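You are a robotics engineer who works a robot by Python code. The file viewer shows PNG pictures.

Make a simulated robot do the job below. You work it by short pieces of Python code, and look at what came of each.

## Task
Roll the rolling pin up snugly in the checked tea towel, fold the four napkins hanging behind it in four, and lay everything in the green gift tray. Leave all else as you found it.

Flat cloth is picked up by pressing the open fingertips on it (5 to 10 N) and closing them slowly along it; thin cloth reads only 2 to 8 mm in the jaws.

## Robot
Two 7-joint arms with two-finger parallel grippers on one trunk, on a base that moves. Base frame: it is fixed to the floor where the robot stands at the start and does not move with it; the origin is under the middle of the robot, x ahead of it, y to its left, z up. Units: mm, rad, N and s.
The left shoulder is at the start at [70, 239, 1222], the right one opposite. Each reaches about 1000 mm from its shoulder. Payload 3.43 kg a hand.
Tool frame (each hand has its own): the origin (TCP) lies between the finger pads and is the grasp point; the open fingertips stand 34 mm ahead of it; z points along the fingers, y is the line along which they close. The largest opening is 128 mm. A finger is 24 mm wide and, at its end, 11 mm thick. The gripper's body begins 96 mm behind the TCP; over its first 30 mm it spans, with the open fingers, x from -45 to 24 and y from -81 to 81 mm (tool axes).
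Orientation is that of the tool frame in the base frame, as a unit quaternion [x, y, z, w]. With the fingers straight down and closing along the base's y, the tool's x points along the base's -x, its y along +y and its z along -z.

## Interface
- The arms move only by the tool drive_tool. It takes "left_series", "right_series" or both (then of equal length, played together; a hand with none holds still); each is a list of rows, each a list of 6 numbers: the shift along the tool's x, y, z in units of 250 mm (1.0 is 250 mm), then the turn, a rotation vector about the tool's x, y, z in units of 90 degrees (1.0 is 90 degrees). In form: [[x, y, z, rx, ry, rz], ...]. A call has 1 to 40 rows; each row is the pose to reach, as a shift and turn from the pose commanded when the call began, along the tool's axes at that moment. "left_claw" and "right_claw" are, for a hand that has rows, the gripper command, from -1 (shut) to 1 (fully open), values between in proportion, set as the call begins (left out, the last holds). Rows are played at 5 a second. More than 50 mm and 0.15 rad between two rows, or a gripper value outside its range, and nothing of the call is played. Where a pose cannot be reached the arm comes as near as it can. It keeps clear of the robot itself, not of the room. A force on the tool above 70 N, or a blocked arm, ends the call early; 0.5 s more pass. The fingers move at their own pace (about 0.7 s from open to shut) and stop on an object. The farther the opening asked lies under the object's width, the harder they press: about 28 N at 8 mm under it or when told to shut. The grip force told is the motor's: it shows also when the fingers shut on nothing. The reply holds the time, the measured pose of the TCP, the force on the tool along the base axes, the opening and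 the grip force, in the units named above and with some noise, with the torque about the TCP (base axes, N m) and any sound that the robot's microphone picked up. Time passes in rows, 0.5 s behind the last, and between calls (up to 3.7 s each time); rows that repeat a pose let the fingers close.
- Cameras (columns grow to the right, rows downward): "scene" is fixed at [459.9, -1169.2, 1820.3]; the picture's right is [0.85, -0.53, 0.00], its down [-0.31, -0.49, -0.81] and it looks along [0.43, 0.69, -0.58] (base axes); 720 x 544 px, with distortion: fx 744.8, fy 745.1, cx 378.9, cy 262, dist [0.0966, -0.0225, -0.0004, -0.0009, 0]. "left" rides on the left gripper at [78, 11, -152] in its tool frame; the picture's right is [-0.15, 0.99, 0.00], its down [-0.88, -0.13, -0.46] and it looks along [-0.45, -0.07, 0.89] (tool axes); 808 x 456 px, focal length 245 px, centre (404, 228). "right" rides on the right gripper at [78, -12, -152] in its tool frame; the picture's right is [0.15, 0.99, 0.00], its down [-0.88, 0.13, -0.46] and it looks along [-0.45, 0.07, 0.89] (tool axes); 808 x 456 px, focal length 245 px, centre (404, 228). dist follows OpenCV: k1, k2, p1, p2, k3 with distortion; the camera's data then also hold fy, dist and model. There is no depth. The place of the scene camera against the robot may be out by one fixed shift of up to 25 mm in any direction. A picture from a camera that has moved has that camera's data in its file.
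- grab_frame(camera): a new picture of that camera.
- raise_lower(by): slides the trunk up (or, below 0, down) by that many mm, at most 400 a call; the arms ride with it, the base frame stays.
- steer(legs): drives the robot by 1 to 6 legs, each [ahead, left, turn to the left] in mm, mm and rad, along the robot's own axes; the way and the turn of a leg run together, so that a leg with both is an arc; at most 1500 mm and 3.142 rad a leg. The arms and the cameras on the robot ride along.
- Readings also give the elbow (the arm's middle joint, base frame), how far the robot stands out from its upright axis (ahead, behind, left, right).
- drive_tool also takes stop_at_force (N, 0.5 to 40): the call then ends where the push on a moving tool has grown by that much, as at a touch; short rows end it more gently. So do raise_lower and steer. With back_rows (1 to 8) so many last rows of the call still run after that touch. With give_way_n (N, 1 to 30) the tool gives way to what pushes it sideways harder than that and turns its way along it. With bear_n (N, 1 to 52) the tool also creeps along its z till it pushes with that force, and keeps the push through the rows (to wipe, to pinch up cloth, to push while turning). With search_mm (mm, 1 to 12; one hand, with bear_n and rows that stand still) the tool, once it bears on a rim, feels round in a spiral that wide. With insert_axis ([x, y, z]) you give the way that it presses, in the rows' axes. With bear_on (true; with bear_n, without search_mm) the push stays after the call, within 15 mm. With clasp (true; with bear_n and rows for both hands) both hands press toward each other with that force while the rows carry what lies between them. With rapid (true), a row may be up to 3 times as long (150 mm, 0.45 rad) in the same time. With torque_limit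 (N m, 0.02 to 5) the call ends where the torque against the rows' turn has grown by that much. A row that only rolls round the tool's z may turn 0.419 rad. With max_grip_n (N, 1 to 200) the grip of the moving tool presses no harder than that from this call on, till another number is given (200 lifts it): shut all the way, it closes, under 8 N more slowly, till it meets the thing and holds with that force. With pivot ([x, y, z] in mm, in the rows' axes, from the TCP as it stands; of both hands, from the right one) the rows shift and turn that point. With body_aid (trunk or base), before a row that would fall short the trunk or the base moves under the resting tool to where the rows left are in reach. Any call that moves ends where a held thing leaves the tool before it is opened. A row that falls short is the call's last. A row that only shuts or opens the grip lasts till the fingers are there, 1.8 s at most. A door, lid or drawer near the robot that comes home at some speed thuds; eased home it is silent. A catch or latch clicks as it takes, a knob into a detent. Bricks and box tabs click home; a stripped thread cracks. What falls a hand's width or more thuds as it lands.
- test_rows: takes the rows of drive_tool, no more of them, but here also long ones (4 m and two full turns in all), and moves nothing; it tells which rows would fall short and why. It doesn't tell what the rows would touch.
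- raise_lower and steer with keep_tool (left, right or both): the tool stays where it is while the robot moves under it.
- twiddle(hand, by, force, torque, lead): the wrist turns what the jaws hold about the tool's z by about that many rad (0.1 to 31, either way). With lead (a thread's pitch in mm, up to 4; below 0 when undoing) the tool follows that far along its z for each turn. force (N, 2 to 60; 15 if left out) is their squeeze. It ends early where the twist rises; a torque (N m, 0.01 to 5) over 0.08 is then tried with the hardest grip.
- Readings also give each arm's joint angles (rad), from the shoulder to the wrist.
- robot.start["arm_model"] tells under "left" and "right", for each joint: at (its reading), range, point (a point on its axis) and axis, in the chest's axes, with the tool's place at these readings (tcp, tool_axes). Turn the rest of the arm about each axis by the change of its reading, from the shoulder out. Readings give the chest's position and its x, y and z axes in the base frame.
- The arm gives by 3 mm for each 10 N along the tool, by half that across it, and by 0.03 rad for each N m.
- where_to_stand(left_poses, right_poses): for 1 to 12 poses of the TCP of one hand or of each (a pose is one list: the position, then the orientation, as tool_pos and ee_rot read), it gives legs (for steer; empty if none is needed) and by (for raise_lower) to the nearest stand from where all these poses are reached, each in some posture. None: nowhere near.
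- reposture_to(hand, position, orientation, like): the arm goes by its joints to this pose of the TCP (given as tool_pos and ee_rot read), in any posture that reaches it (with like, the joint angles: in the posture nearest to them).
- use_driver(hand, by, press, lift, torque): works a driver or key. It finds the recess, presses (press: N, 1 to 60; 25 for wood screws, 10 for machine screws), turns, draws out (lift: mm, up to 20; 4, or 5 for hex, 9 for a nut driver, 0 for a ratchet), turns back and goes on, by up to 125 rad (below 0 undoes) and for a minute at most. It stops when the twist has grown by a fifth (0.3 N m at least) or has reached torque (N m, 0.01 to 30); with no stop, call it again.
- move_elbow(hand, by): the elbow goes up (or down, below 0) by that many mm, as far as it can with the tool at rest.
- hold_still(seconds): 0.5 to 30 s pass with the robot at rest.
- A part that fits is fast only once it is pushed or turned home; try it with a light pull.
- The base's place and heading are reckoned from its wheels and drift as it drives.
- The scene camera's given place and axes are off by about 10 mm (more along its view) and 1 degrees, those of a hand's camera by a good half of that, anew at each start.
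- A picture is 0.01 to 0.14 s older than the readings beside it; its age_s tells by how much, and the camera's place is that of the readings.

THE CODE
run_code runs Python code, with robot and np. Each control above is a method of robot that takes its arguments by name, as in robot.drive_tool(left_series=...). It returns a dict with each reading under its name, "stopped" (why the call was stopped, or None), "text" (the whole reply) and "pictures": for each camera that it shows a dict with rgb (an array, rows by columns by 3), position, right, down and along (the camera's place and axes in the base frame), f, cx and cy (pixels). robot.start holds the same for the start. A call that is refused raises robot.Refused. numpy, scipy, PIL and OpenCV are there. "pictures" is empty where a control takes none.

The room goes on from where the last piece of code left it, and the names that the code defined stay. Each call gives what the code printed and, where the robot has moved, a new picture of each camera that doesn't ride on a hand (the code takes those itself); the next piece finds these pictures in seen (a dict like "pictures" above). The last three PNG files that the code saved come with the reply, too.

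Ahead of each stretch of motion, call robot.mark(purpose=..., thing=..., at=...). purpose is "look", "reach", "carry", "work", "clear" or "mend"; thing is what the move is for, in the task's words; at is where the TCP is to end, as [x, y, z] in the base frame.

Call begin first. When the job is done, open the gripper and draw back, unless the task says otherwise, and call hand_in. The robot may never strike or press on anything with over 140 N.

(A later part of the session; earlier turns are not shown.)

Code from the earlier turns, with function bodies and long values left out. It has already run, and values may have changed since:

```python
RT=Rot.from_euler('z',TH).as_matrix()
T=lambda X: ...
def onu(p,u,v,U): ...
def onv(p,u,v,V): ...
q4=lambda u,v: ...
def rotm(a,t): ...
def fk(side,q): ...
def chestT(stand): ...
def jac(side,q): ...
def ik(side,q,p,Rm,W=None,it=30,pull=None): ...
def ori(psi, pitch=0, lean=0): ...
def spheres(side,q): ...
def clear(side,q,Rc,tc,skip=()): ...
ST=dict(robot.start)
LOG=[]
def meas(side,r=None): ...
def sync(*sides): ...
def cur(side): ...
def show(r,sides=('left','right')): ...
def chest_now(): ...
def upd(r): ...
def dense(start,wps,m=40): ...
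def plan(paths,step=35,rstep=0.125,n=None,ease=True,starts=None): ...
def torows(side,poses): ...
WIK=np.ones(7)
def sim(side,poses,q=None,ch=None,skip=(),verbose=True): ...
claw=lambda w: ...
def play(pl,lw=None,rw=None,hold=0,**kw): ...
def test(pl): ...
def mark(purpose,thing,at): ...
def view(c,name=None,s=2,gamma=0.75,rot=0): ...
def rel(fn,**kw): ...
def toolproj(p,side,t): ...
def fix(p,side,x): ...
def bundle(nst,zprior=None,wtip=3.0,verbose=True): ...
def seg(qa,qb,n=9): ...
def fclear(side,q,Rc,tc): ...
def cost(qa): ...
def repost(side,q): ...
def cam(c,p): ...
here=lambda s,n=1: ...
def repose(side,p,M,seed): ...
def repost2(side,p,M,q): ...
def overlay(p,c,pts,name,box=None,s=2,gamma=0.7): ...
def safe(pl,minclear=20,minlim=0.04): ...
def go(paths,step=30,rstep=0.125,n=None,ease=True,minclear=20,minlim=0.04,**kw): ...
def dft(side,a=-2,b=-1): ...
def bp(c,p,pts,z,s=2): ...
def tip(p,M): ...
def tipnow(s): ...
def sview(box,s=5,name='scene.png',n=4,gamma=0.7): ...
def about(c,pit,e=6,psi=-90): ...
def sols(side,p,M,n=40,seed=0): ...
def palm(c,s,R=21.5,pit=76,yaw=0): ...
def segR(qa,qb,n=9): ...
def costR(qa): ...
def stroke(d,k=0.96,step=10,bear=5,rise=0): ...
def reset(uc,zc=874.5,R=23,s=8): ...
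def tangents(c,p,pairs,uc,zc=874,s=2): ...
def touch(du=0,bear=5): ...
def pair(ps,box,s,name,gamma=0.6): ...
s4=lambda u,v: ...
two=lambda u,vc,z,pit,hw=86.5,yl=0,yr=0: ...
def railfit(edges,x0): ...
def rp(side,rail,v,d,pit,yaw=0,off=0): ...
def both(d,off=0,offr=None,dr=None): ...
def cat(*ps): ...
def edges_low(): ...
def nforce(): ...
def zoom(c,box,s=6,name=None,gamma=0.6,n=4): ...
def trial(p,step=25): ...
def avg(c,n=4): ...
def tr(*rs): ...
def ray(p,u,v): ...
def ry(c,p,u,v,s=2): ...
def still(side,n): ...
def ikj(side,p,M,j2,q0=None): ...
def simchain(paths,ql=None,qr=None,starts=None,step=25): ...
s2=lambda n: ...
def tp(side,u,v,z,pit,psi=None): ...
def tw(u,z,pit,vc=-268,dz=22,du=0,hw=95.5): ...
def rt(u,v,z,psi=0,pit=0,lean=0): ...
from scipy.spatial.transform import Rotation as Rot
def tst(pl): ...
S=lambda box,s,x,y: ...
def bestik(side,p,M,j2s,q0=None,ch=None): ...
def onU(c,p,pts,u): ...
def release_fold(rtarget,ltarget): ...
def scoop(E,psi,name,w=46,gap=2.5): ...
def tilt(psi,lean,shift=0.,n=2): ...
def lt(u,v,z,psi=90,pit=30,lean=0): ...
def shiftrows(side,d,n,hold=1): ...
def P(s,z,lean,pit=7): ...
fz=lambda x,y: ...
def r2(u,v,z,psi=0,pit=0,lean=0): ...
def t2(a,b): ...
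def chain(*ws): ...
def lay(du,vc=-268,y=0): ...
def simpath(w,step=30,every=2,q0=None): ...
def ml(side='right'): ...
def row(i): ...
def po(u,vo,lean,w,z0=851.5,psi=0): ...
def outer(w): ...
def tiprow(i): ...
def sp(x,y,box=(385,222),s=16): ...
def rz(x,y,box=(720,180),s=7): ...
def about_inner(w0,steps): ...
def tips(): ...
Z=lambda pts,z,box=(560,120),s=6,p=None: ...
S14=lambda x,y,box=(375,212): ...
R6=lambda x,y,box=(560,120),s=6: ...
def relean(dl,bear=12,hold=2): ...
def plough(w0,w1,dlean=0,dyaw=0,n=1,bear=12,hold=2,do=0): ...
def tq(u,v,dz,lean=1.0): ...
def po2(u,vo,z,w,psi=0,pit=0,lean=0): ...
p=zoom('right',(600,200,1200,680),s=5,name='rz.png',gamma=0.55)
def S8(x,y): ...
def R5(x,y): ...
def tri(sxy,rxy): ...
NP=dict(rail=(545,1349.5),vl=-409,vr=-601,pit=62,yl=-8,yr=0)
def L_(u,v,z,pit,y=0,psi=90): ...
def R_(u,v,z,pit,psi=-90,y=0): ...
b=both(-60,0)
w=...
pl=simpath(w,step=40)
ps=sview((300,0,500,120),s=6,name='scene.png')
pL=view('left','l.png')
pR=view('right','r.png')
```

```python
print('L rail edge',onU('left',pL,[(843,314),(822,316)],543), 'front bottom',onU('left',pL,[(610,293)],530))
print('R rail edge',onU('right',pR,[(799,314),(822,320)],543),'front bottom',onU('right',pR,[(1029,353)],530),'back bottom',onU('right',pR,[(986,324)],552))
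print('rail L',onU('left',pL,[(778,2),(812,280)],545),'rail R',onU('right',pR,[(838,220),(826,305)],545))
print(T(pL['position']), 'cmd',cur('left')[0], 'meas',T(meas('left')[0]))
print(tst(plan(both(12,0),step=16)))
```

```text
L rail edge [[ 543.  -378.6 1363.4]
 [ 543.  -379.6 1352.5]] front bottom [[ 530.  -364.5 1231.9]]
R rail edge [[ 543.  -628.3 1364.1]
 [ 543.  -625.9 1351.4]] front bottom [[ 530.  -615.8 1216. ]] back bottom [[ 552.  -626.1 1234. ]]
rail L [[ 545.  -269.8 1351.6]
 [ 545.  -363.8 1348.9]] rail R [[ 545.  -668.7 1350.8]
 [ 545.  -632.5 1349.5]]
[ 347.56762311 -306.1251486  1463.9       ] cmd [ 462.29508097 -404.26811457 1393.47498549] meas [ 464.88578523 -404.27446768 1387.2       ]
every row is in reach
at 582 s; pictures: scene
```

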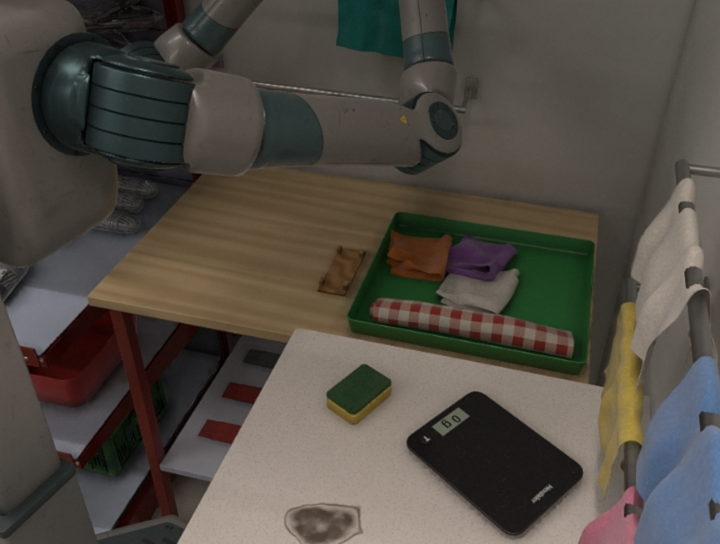

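```python
print(LOG[-1].get('text'))
for nm,(pp,M) in {'cmd':cur('left'),'meas':(T(meas('left')[0]),RT.T@meas('left')[1])}.items():
    print(nm,(pp+M@np.array([78,11,-152])).round(1))
g=robot.grab_frame(camera='left');print([k for k in g.keys()]);print(g['text'][:1500])
```

```text
clock: 582.2
left_tool_pos: [1205.7, 168.5, 1387.2]
left_ee_rot: [0.38, 0.769, 0.444, 0.26]
left_contact_force: [-1.2, -1.1, -1.0]
left_ft_torque: [0.21, -0.26, 0.08]
left_width: 40.0
left_grasp_force: 0.0
left_joint angles: [1.077, -0.229, -0.524, 1.356, -0.251, -1.501, -0.908]
left_elbow: [772.0, 116.1, 1287.0]
right_tool_pos: [1336.4, 23.2, 1393.3]
right_ee_rot: [0.785, -0.344, 0.207, -0.472]
right_contact_force: [1.1, -1.8, 0.1]
right_ft_torque: [0.22, 0.05, 0.32]
right_width: 39.8
right_grasp_force: 0.1
right_joint angles: [1.136, 0.457, -0.585, 1.464, 0.621, -1.189, -1.26]
right_elbow: [1028.0, -358.0, 1317.0]
left joints allow a turn about the tool's z of: [3.491, -0.698]
right joints allow a turn about the tool's z of: [4.189, -3.142]
trunk travel left (down, up): [-938.0, 2.0]
robot x, y, heading: [447.7, -215.2, 0.515]
stands out: [940.0, 300.0, 310.0, 500.0]
chest position: [451.8, -212.8, 1457.6]
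chest axes: [[0.8699, 0.4932, -0.0049], [-0.4932, 0.8699, 0.0014], [0.005, 0.0012, 1.0]]
stops so far: 2
cmd [ 344.1 -305.9 1468.8]
meas [ 347.6 -305.7 1463.6]
['stopped', 'text', 'taken', 'pictures']
taken
at 582 s; pictures: none, as the robot has not moved
```

```python
F0={s:np.array(ST[s+'_contact_force']) for s in('left','right')}
NP['vr']=-599
go(both(12,0),step=16)
nforce()
pL=zoom('left',(560,240,1060,660),s=4,name='l.png');pR=zoom('right',(560,240,1060,660),s=4,name='r.png')
```

```text
sim left 6 q [ 1.13 -0.22 -0.5   1.09 -0.23 -1.27 -0.87] elb [ 122. -149. 1309.] err 0.0 lim 0.17 (49, 'up', 'shB')
 sim right 6 q [ 1.19  0.35 -0.62  1.15  0.61 -1.   -1.37] elb [  12. -634. 1329.] err 0.0 lim 0.75 (149, 'body', 'wall')
t 584.8 stopped: None {}
  left p [ 528.  -404.4 1353.6] z [ 0.87 -0.14 -0.47] F [-1.4  0.1 -1. ] w 40.0 g 0.2 elb [ 120. -146. 1305.] q [ 1.13 -0.22 -0.5   1.11 -0.23 -1.29 -0.88] (48, 'up', 'shB')
  right p [ 526.2 -597.5 1360.1] z [ 0.88  0.   -0.47] F [-0.1 -2.1  0. ] w 39.8 g 0.0 elb [   8. -636. 1329.] q [ 1.18  0.35 -0.62  1.18  0.61 -1.02 -1.35] (56, 'body', 'napk')
   left d 16.8 off -4.7 F along 0.2 F up 0.1 w 40.0 g 0.2
   right d 12.4 off 0.6 F along 0.4 F up 0.1 w 39.8 g 0.0
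at 585 s; pictures: scene, l.png, r.png
```

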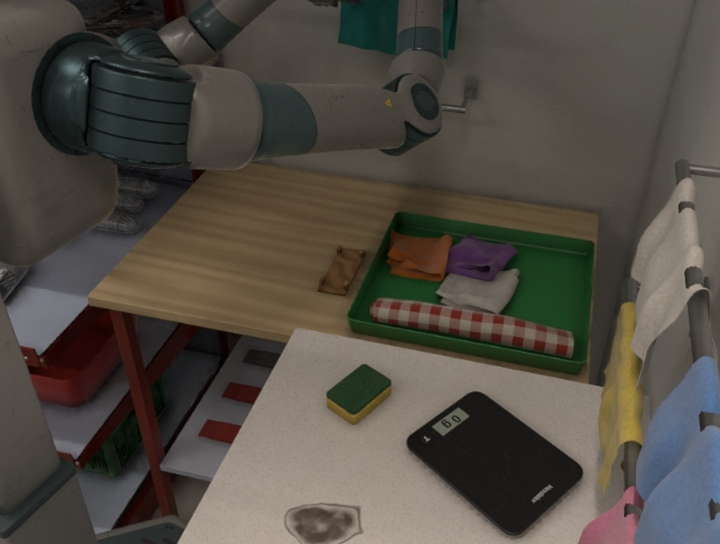

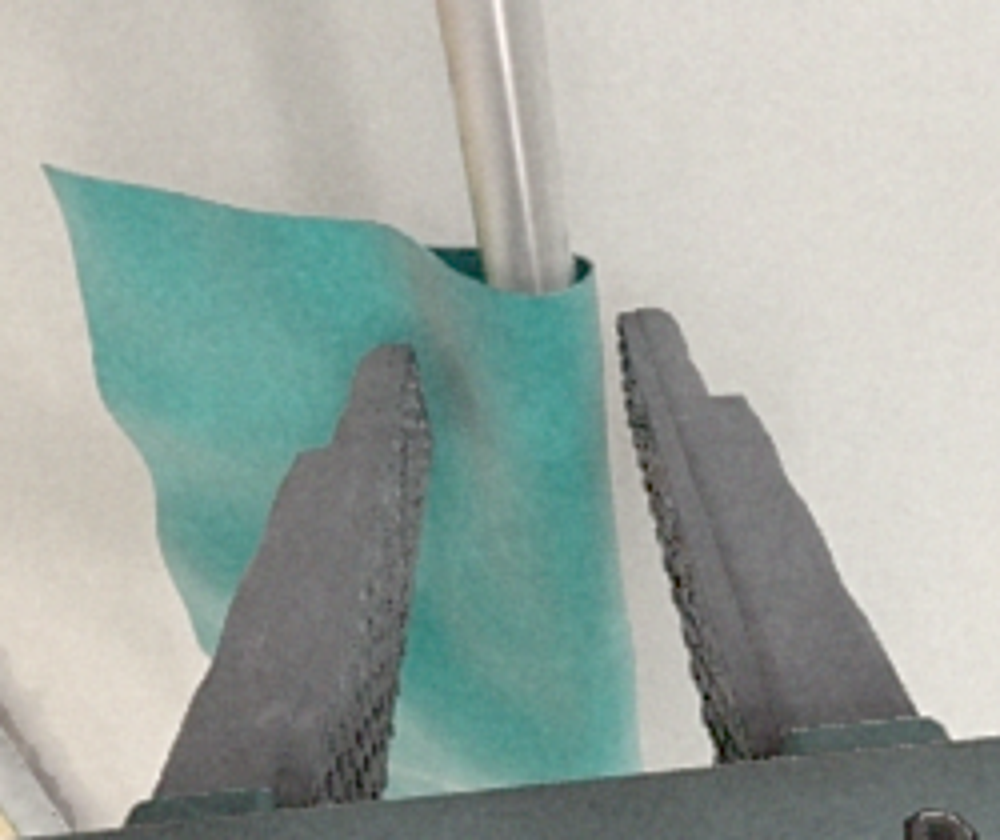

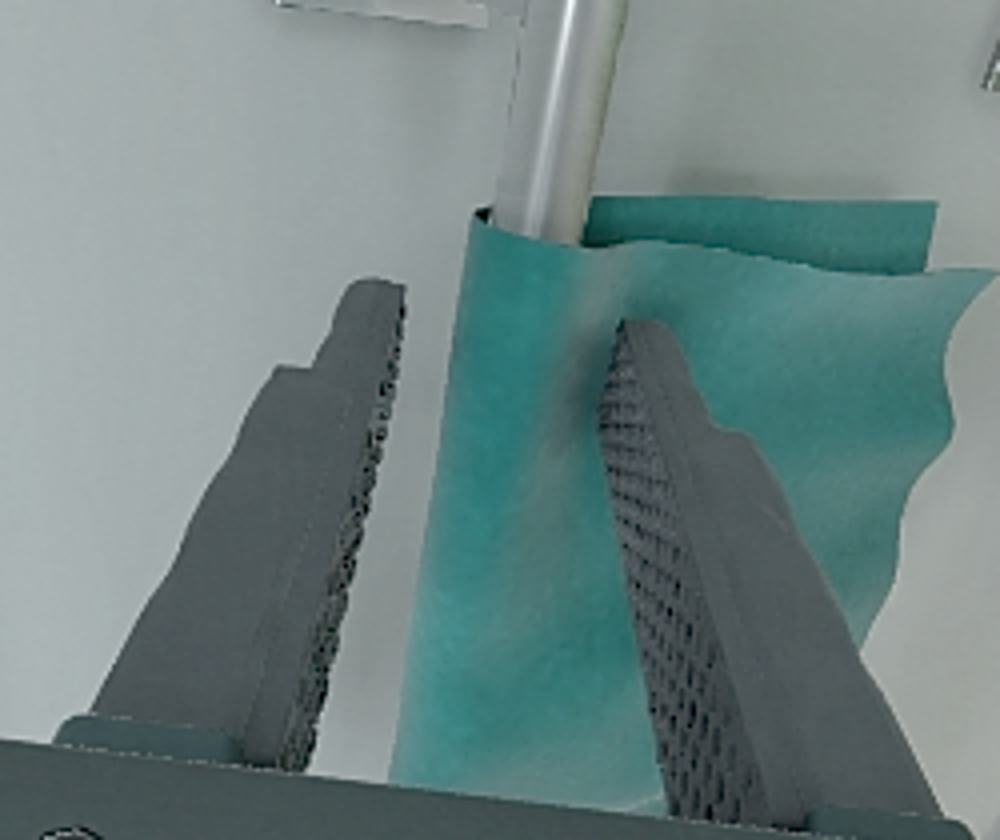

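```python
sync('left')
b=both(12,0)
play({s:b[s]*5 for s in b},lw=0,rw=0,max_grip_n=9);nforce()
play(plan(both(-15,0),step=2,ease=False),hold=2,lw=0,rw=0,max_grip_n=9);nforce()
pL=zoom('left',(560,240,1060,660),s=4,name='l.png');pR=zoom('right',(560,240,1060,660),s=4,name='r.png')
```

```text
t 586.7 stopped: None {}
  left p [ 525.8 -404.3 1360.6] z [ 0.88 -0.14 -0.46] F [-0.6  0.4 -1.4] w 19.3 g 0.9 elb [ 120. -146. 1306.] q [ 1.13 -0.22 -0.5   1.12 -0.24 -1.3  -0.87] (48, 'up', 'shB')
  right p [ 525.8 -597.6 1359.9] z [ 0.88  0.   -0.47] F [-0.3 -1.9  0. ] w 19.0 g 0.2 elb [   8. -636. 1329.] q [ 1.18  0.35 -0.62  1.18  0.61 -1.02 -1.35] (57, 'body', 'napk')
   left d 11.5 off 0.8 F along 1.1 F up 0.1 w 19.3 g 0.9
   right d 12.1 off 0.2 F along 0.1 F up -0.1 w 19.0 g 0.2
t 590.4 stopped: None {}
  left p [ 501.9 -403.7 1372.3] z [ 0.88 -0.14 -0.46] F [-1.2  0.3 -1.2] w 12.4 g 8.6 elb [ 116. -146. 1296.] q [ 1.1  -0.22 -0.51  1.22 -0.24 -1.38 -0.88] (50, 'up', 'shB')
  right p [ 501.5 -597.6 1373.4] z [ 0.88 -0.   -0.47] F [-0.9 -2.   1.2] w 3.0 g 9.3 elb [  -4. -651. 1323.] q [ 1.16  0.4  -0.61  1.3   0.61 -1.09 -1.31] (84, 'body', 'napk')
   left d -15.1 off 0.0 F along 0.5 F up 0.0 w 12.4 g 8.6
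   right d -15.6 off 0.7 F along -1.0 F up 0.7 w 3.0 g 9.3
at 592 s; pictures: scene, l.png, r.png
```

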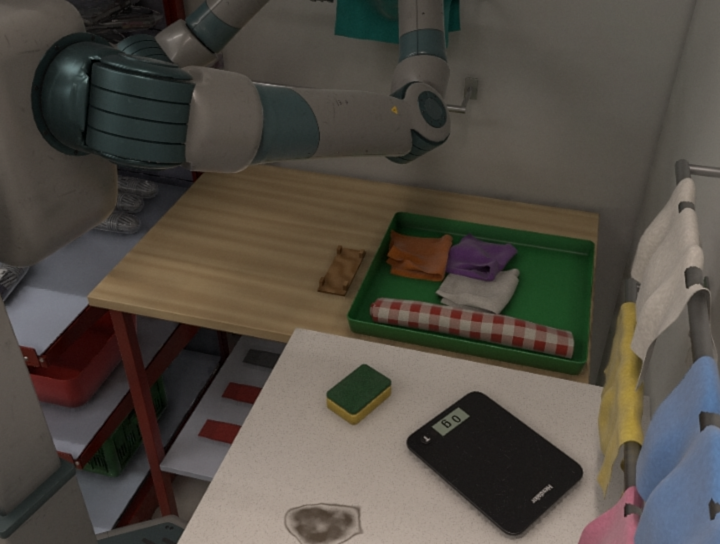

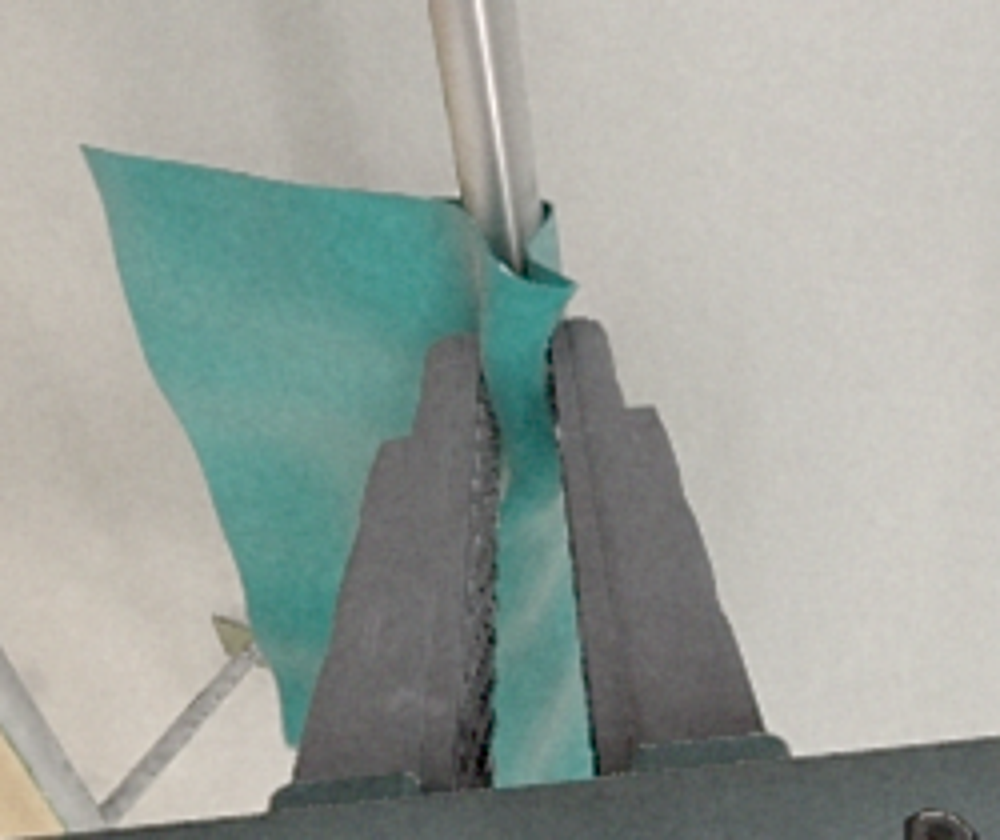

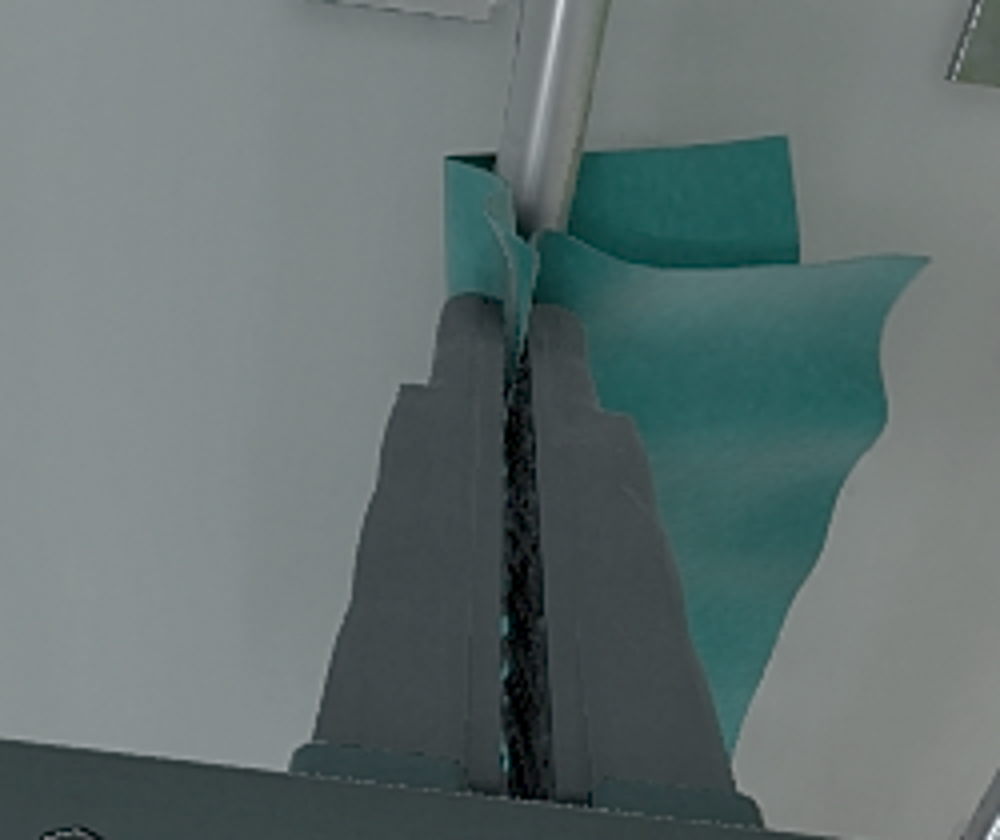

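```python
H=95
def lay2(du,vc=-268,H=95): return [two(262+du,vc,976,45,H),two(190+du,vc,945,45,H),two(130+du,vc,905,44,H),two(92+du,vc,874,44,H),two(70+du,vc,863,44,H)]
w1=chain(two(485,-478,1372,62,H,-6,0),two(435,-425,1370,61,H,-3,0),two(395,-385,1320,57,H),two(374,-355,1215,52,H),two(358,-340,1110,48,H),two(342,-318,1045,46,H),two(325,-272,1003,46,H))
pl=simpath(w1,step=30)
print(safe(pl,18))
```

```text
left 0 [ 490. -398. 1376.] [ 1.09 -0.22 -0.52  1.26 -0.25 -1.41 -0.89] [ 116. -146. 1293.] 0.0 (50, 'up', 'shB')
left 2 [ 444. -368. 1388.] [ 1.03 -0.19 -0.53  1.49 -0.28 -1.6  -0.92] [ 110. -134. 1268.] 0.0 (50, 'up', 'shB')
left 4 [ 404. -327. 1385.] [ 0.97 -0.15 -0.55  1.69 -0.3  -1.76 -0.96] [ 104. -116. 1243.] 0.0 (49, 'up', 'shB')
left 6 [ 374. -297. 1348.] [ 0.88 -0.12 -0.56  1.81 -0.33 -1.86 -0.97] [  89.  -99. 1211.] 0.0 (56, 'up', 'shB')
left 8 [ 359. -278. 1297.] [ 0.79 -0.08 -0.57  1.87 -0.33 -1.86 -0.96] [  69.  -79. 1177.] 0.0 (67, 'up', 'shB')
left 10 [ 348. -262. 1242.] [ 0.69 -0.04 -0.57  1.9  -0.31 -1.83 -0.94] [  45.  -56. 1145.] 0.0 (41, 'up', 'shA')
left 12 [ 340. -253. 1186.] [ 0.59 -0.01 -0.58  1.89 -0.31 -1.76 -0.91] [  18.  -37. 1118.] 0.0 (20, 'up', 'shA')
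left 14 [ 332. -244. 1129.] [ 0.51  0.02 -0.58  1.87 -0.3  -1.68 -0.87] [  -8.  -19. 1097.] 0.0 (2, 'up', 'shA')
left 16 [ 319. -225. 1076.] [ 0.42  0.06 -0.58  1.86 -0.29 -1.6  -0.84] [ -36.    7. 1077.] 0.0 (-13, 'up', 'shA')
left 18 [ 304. -187. 1036.] [ 0.32  0.13 -0.56  1.9  -0.28 -1.52 -0.82] [ -66.   48. 1062.] 0.0 (-7, 'fore', 'shA')
left 19 [ 301. -177. 1027.] [ 0.3   0.15 -0.56  1.91 -0.27 -1.5  -0.81] [ -73.   58. 1059.] 0.0 (-8, 'fore', 'shA')
right 19 [ 301. -367. 1027.] [ 0.57  0.3  -0.89  1.76  0.11 -1.26 -0.83] [-126. -574. 1117.] 0.0 (144, 'up', 'counter')
 sim left 20 q [ 0.3   0.15 -0.56  1.91 -0.27 -1.5  -0.81] elb [ -73.   58. 1059.] err 0.0 lim 0.13 (-13, 'up', 'shA')
 sim right 20 q [ 0.57  0.3  -0.89  1.76  0.11 -1.26 -0.83] elb [-126. -574. 1117.] err 0.0 lim 0.53 (144, 'up', 'counter')
False
at 592 s; pictures: scene
```

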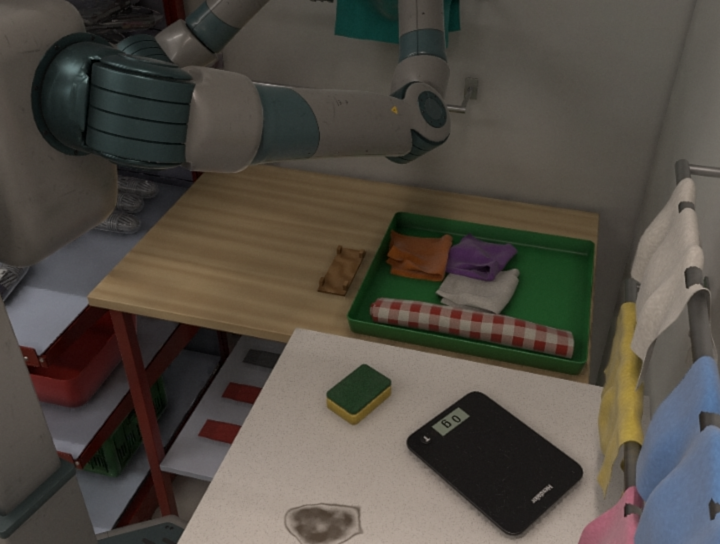

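```python
def variant(vm,um,vc,du,y=0,pit=46):
    w=chain(two(485,-478,1372,62,H,-6,0),two(435,-430,1370,61,H,-3,0),two(395,-405,1320,57,H),two((395+um)/2,(vm-405)/2,1215,52,H,y/2),two(um,vm,1110,48,H,y),two((um+325+du)/2,(vm+vc)/2-8,1045,pit,H,y),two(325+du,vc,1003,pit,H,y),*lay2(du,vc))
    pl=plan(w,step=30);q=np.array(ST['left_joint angles']);Rc,tc=chest_now();worst=(1e9,);j2=9
    for i,(p_,M) in enumerate(pl['left']):
        q,e,a=ik('left',q,Rc.T@(p_-tc),Rc.T@M,WIK);c=clear('left',q,Rc,tc,('napk','table'))
        if c[0]<worst[0]:worst=c+(i,)
        j2=min(j2,q[1]) if i>4 else j2
    print((vm,um,vc,du,y,pit),'worst',worst,'j2min',round(j2,2),'qend',q.round(2))
    return w
for a in [(-380,340,-290,0),(-380,320,-290,-20),(-400,320,-290,-20),(-400,300,-290,-30),(-380,320,-290,-20,0,50),(-380,320,-290,-20,0,42),(-380,320,-290,-20,5),(-380,340,-290,0,6)]:
    variant(*a)
```

```text
(-380, 340, -290, 0, 0, 46) worst (-6, 'up', 'shA', 16) j2min -0.15 qend [-0.18  0.17 -0.84  1.98 -0.71 -1.36 -0.48]
(-380, 320, -290, -20, 0, 46) worst (1, 'up', 'shA', 17) j2min -0.15 qend [-0.21  0.17 -0.88  1.99 -0.74 -1.38 -0.45]
(-400, 320, -290, -20, 0, 46) worst (1, 'up', 'shA', 17) j2min -0.15 qend [-0.2   0.18 -0.89  1.99 -0.74 -1.38 -0.44]
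(-400, 300, -290, -30, 0, 46) worst (6, 'up', 'shA', 17) j2min -0.15 qend [-0.21  0.18 -0.91  2.   -0.75 -1.39 -0.43]
(-380, 320, -290, -20, 0, 50) worst (4, 'up', 'shA', 16) j2min -0.15 qend [-0.2   0.18 -0.89  1.99 -0.73 -1.39 -0.44]
(-380, 320, -290, -20, 0, 42) worst (-2, 'up', 'shA', 17) j2min -0.15 qend [-0.22  0.17 -0.87  1.99 -0.74 -1.37 -0.46]
(-380, 320, -290, -20, 5, 46) worst (1, 'up', 'shA', 18) j2min -0.15 qend [-0.19  0.19 -0.9   1.99 -0.73 -1.4  -0.43]
(-380, 340, -290, 0, 6, 46) worst (-7, 'up', 'shA', 17) j2min -0.15 qend [-0.17  0.18 -0.87  1.98 -0.7  -1.38 -0.45]
at 592 s; pictures: none, as the robot has not moved
```

```python
print(WIK)
from scipy.optimize import least_squares
def swivel(q0,pose,j3):
    Rc,tc=chest_now();p_,M=pose;pc=Rc.T@(p_-tc);Mc=Rc.T@M
    def f(q):
        r=fk('left',q);return np.r_[(r[0]-pc),200*Rot.from_matrix(r[1]@Mc.T).as_rotvec(),300*(q[2]-j3)]
    return least_squares(f,q0).x
r=fk('left',np.array(ST['left_joint angles']));print([np.shape(x) for x in r])
def runq(pl,q):
    Rc,tc=chest_now();out=[]
    for p_,M in pl:
        q,e,a=ik('left',q,Rc.T@(p_-tc),Rc.T@M,WIK);out.append((q.copy(),clear('left',q,Rc,tc,('napk','table'))))
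    return out
wa=chain(two(485,-478,1372,62,H,-6,0),two(435,-425,1370,61,H,-3,0),two(395,-385,1330,57,H),two(378,-350,1260,53,H))
pa=plan(wa,step=30);qa=runq(pa['left'],np.array(ST['left_joint angles']))[-1][0];print(qa.round(2))
Rc,tc=chest_now()
wb=chain(two(358,-345,1110,48,H),two(338,-325,1045,46,H),two(315,-285,1003,46,H),*lay2(-10,-280))
pb=plan(wb,step=30,starts={s:pa[s][-1] for s in pa})
for j3 in np.arange(-0.6,-0.15,0.05):
    q=swivel(qa,pa['left'][-1],j3);o=runq(pb['left'],q)
    print(round(j3,2),q.round(2),(Rc@fk('left',q)[2][3]+tc).round(1),min(c for _,c in o),o[-1][0].round(2))
```

```text
[1. 1. 1. 1. 1. 1. 1.]
[(3,), (3, 3), (7, 3), (7, 3)]
[ 0.75 -0.05 -0.55  1.93 -0.3  -1.89 -0.98]
-0.6 [ 0.78 -0.   -0.6   1.93 -0.24 -1.91 -0.9 ] [  75.6  -45.6 1171.5] (-30, 'up', 'shA') [-0.17  0.22 -0.9   2.   -0.7  -1.4  -0.42]
-0.55 [ 0.75 -0.05 -0.55  1.93 -0.29 -1.89 -0.97] [  63.3  -61.  1163.8] (-9, 'up', 'shA') [-0.22  0.18 -0.83  2.   -0.72 -1.35 -0.48]
-0.5 [ 0.72 -0.09 -0.5   1.93 -0.35 -1.87 -1.04] [  50.4  -77.2 1157.5] (13, 'up', 'shA') [-0.27  0.13 -0.76  2.   -0.74 -1.29 -0.55]
-0.45 [ 0.7  -0.14 -0.45  1.93 -0.4  -1.85 -1.1 ] [  37.   -94.2 1152.7] (36, 'up', 'shA') [-0.32  0.07 -0.69  2.   -0.76 -1.23 -0.62]
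-0.4 [ 0.67 -0.19 -0.4   1.93 -0.45 -1.82 -1.17] [  23.3 -111.9 1149.5] (59, 'up', 'shA') [-0.36  0.02 -0.62  2.   -0.77 -1.17 -0.69]
-0.35 [ 0.65 -0.25 -0.35  1.93 -0.5  -1.78 -1.24] [   9.5 -130.  1148. ] (80, 'fore', 'shA') [-0.41 -0.05 -0.56  2.   -0.78 -1.1  -0.76]
-0.3 [ 0.63 -0.3  -0.3   1.93 -0.55 -1.75 -1.3 ] [  -4.5 -148.3 1148.4] (98, 'fore', 'shA') [-0.44 -0.11 -0.49  2.   -0.78 -1.04 -0.84]
-0.25 [ 0.61 -0.36 -0.25  1.93 -0.59 -1.71 -1.36] [ -18.3 -166.8 1150.6] (115, 'fore', 'shA') [-0.48 -0.18 -0.43  2.   -0.78 -0.97 -0.92]
-0.2 [ 0.6  -0.42 -0.2   1.93 -0.64 -1.67 -1.42] [ -31.8 -185.1 1154.6] (122, 'up', 'shB') [-0.5  -0.24 -0.38  2.   -0.77 -0.91 -0.98]
at 592 s; pictures: none, as the robot has not moved
```

```python
mark('carry','teal napkin',two(60,-280,863,44,H)['right'][0][0])
go(wa,step=26,lw=0,rw=0,max_grip_n=16,minclear=18)
if ST['left_width']>1.5 and ST['right_width']>1.5:
    r=upd(robot.move_elbow(hand='left',by=-10));show(r,['left','right'])
print('cmd',cur('left')[0].round(1),cur('right')[0].round(1))
pL=view('left','l.png',s=1);pR=view('right','r.png',s=1)
```

```text
sim left 12 q [ 0.75 -0.05 -0.55  1.93 -0.3  -1.89 -0.98] elb [  62.  -63. 1163.] err 0.0 lim 0.11 (49, 'up', 'shB')
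 sim right 12 q [ 0.92  0.38 -0.72  1.9   0.42 -1.52 -0.93] elb [ -42. -635. 1232.] err 0.0 lim 0.49 (173, 'up', 'rwall')
t 595.0 stopped: None {}
  left p [ 350.7 -254.7 1280. ] z [ 0.8 -0.  -0.6] F [-1.7  0.5 -0.8] w 11.8 g 14.3 elb [  61.  -60. 1163.] q [ 0.74 -0.05 -0.55  1.94 -0.3  -1.9  -0.97] (50, 'up', 'shA')
  right p [ 350.6 -443.  1281.2] z [ 0.8  0.  -0.6] F [-0.3 -1.8  0.5] w 2.2 g 14.8 elb [ -43. -634. 1233.] q [ 0.92  0.38 -0.72  1.92  0.42 -1.53 -0.92] (178, 'body', 'napk')
t 595.9 stopped: None {}
  left p [ 350.5 -255.3 1280.5] z [ 0.8 -0.  -0.6] F [-1.3  0.4 -1.1] w 11.8 g 14.1 elb [  41.  -86. 1153.] q [ 0.7  -0.12 -0.47  1.94 -0.38 -1.86 -1.08] (73, 'up', 'shA')
  right p [ 350.2 -444.7 1280.9] z [ 0.8 -0.  -0.6] F [-0.4 -1.8 -0.1] w 2.2 g 15.1 elb [ -43. -634. 1233.] q [ 0.92  0.39 -0.72  1.92  0.42 -1.53 -0.92] (179, 'body', 'napk')
cmd [ 350.8 -255.  1280.5] [ 350.8 -445.  1280.5]
at 596 s; pictures: scene, l.png, r.png
```

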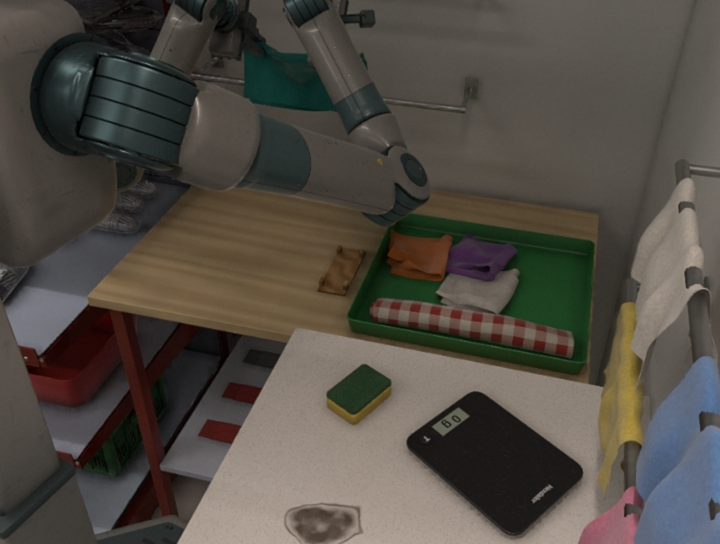

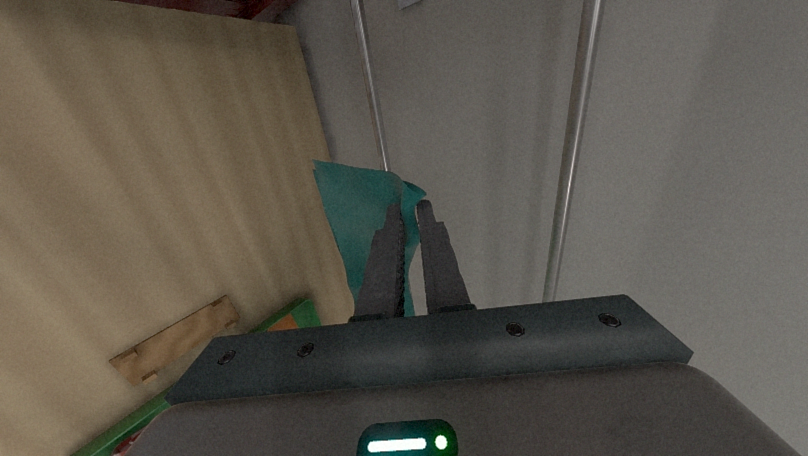

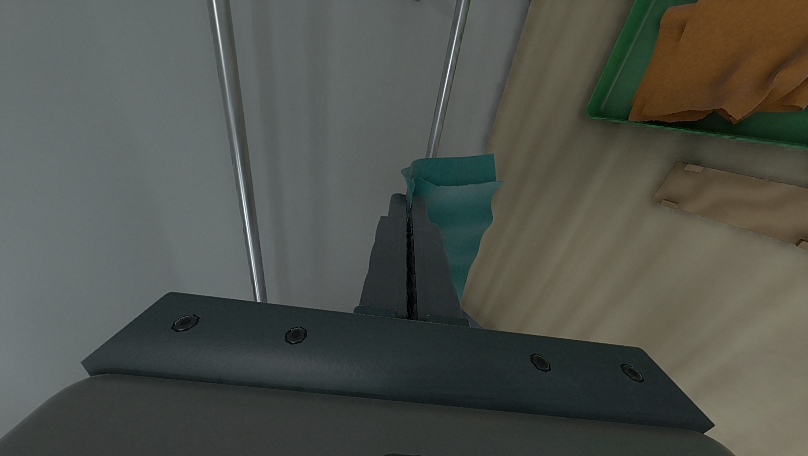

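```python
wb=chain(two(358,-340,1110,48,H),two(340,-318,1045,46,H),two(322,-278,1003,46,H),*lay2(0,-274))
pb=simpath(wb,step=26)
print(safe(pb,18))
pL=zoom('left',(560,240,1060,660),s=4,name='l.png');pR=zoom('right',(660,240,1160,660),s=4,name='r.png')
```

```text
left 0 [ 349. -254. 1268.] [ 0.68 -0.12 -0.47  1.92 -0.38 -1.84 -1.07] [  36.  -84. 1148.] 0.0 (69, 'up', 'shA')
left 2 [ 343. -251. 1216.] [ 0.6  -0.1  -0.48  1.91 -0.38 -1.77 -1.04] [  11.  -69. 1122.] 0.0 (50, 'up', 'shA')
left 4 [ 337. -247. 1165.] [ 0.52 -0.08 -0.49  1.89 -0.37 -1.7  -1.  ] [ -14.  -55. 1102.] 0.0 (38, 'up', 'shA')
left 6 [ 328. -239. 1115.] [ 0.44 -0.05 -0.49  1.87 -0.36 -1.62 -0.97] [ -38.  -38. 1083.] 0.0 (27, 'up', 'shA')
left 8 [ 315. -223. 1068.] [ 0.36 -0.01 -0.49  1.86 -0.35 -1.55 -0.94] [ -64.  -15. 1067.] 0.0 (23, 'up', 'shA')
left 10 [ 300. -189. 1032.] [ 0.27  0.05 -0.47  1.9  -0.33 -1.48 -0.92] [ -93.   21. 1052.] 0.0 (26, 'fore', 'shA')
left 12 [ 258. -180. 1009.] [ 0.17  0.07 -0.5   1.97 -0.37 -1.47 -0.9 ] [-132.   36. 1040.] 0.0 (43, 'fore', 'shA')
left 14 [ 211. -179.  988.] [ 0.06  0.07 -0.54  2.03 -0.43 -1.46 -0.86] [-175.   47. 1032.] 0.0 (70, 'fore', 'shA')
left 16 [ 163. -179.  967.] [-0.04  0.08 -0.59  2.06 -0.51 -1.42 -0.81] [-220.   58. 1028.] 0.0 (99, 'fore', 'shA')
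left 18 [ 120. -179.  939.] [-0.14  0.09 -0.63  2.06 -0.58 -1.37 -0.75] [-260.   69. 1030.] 0.0 (99, 'body', 'table')
left 20 [  79. -179.  907.] [-0.23  0.09 -0.66  2.03 -0.66 -1.29 -0.67] [-297.   81. 1034.] 0.0 (75, 'body', 'table')
left 22 [  46. -179.  887.] [-0.29  0.1  -0.69  2.01 -0.72 -1.24 -0.61] [-324.   88. 1040.] 0.0 (75, 'body', 'table')
right 22 [  46. -369.  887.] [ 0.04  0.52 -1.    2.05 -0.3  -1.13 -0.6 ] [-349. -615. 1073.] 0.0 (65, 'cam', 'counter')
 sim left 23 q [-0.29  0.1  -0.69  2.01 -0.72 -1.24 -0.61] elb [-324.   88. 1040.] err 0.0 lim 0.17 (23, 'up', 'shA')
 sim right 23 q [ 0.04  0.52 -1.    2.05 -0.3  -1.13 -0.6 ] elb [-349. -615. 1073.] err 0.0 lim 0.46 (65, 'cam', 'counter')
True
at 596 s; pictures: scene, l.png, r.png
```

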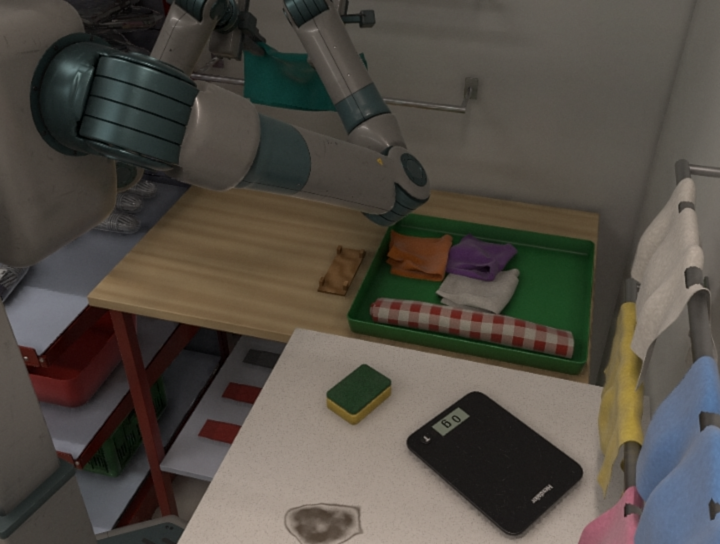

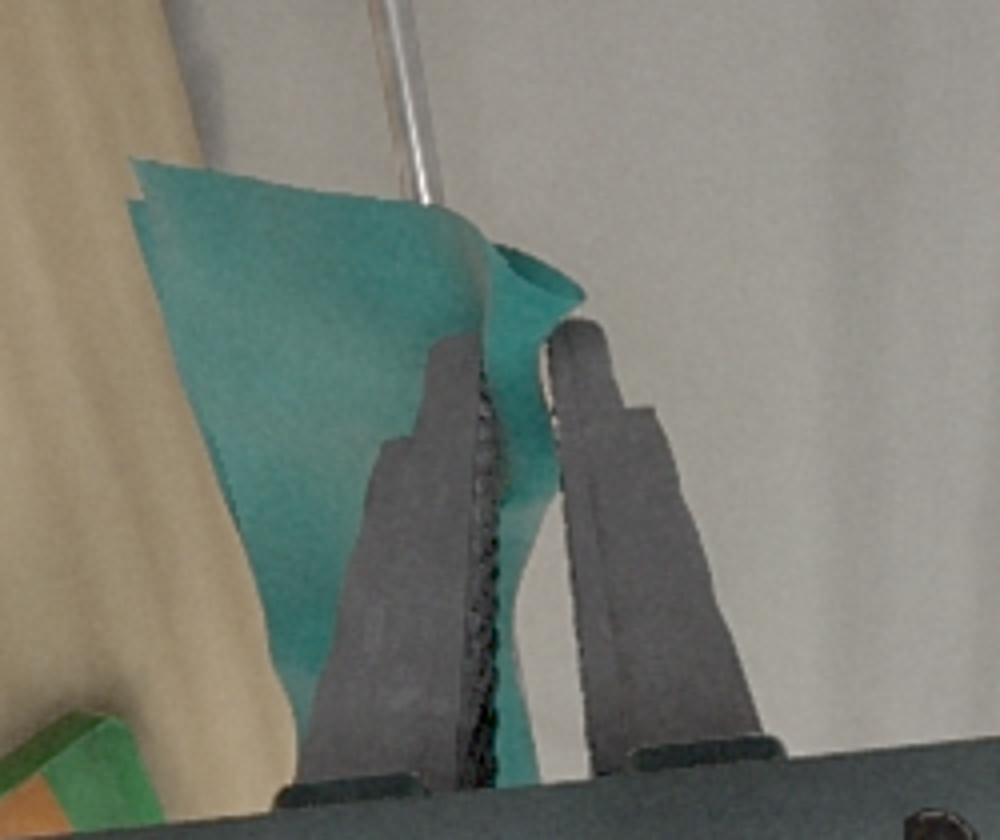

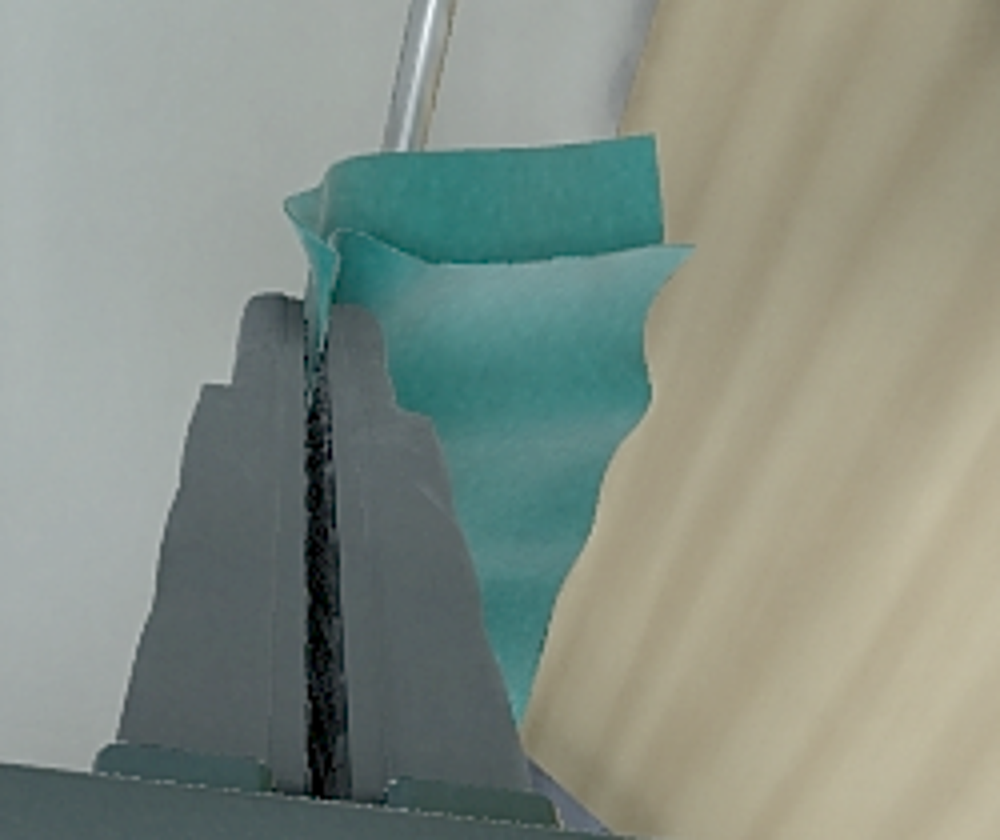

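```python
wb['left'][-1]=two(70,-274,865,44,H)['left'][0]
go(wb,step=24,minclear=18)
pL=view('left','l.png');pR=view('right','r.png')
```

```text
sim left 25 q [-0.29  0.1  -0.69  2.01 -0.72 -1.25 -0.61] elb [-324.   88. 1040.] err 0.0 lim 0.17 (23, 'up', 'shA')
 sim right 25 q [ 0.04  0.52 -1.    2.05 -0.3  -1.13 -0.6 ] elb [-349. -615. 1073.] err 0.0 lim 0.46 (65, 'cam', 'counter')
t 602.1 stopped: None {}
  left p [  47.1 -179.7  887.9] z [ 0.7  -0.   -0.72] F [-1.2  0.5 -1. ] w 11.8 g 14.0 elb [-326.   88. 1040.] q [-0.29  0.1  -0.69  2.01 -0.73 -1.24 -0.61] (78, 'body', 'table')
  right p [  45.8 -369.2  888. ] z [ 0.69 -0.   -0.72] F [ 0.1 -1.8  0.5] w 2.2 g 15.1 elb [-351. -614. 1074.] q [ 0.04  0.52 -1.    2.05 -0.3  -1.13 -0.6 ] (68, 'cam', 'counter')
at 602 s; pictures: scene, l.png, r.png
```

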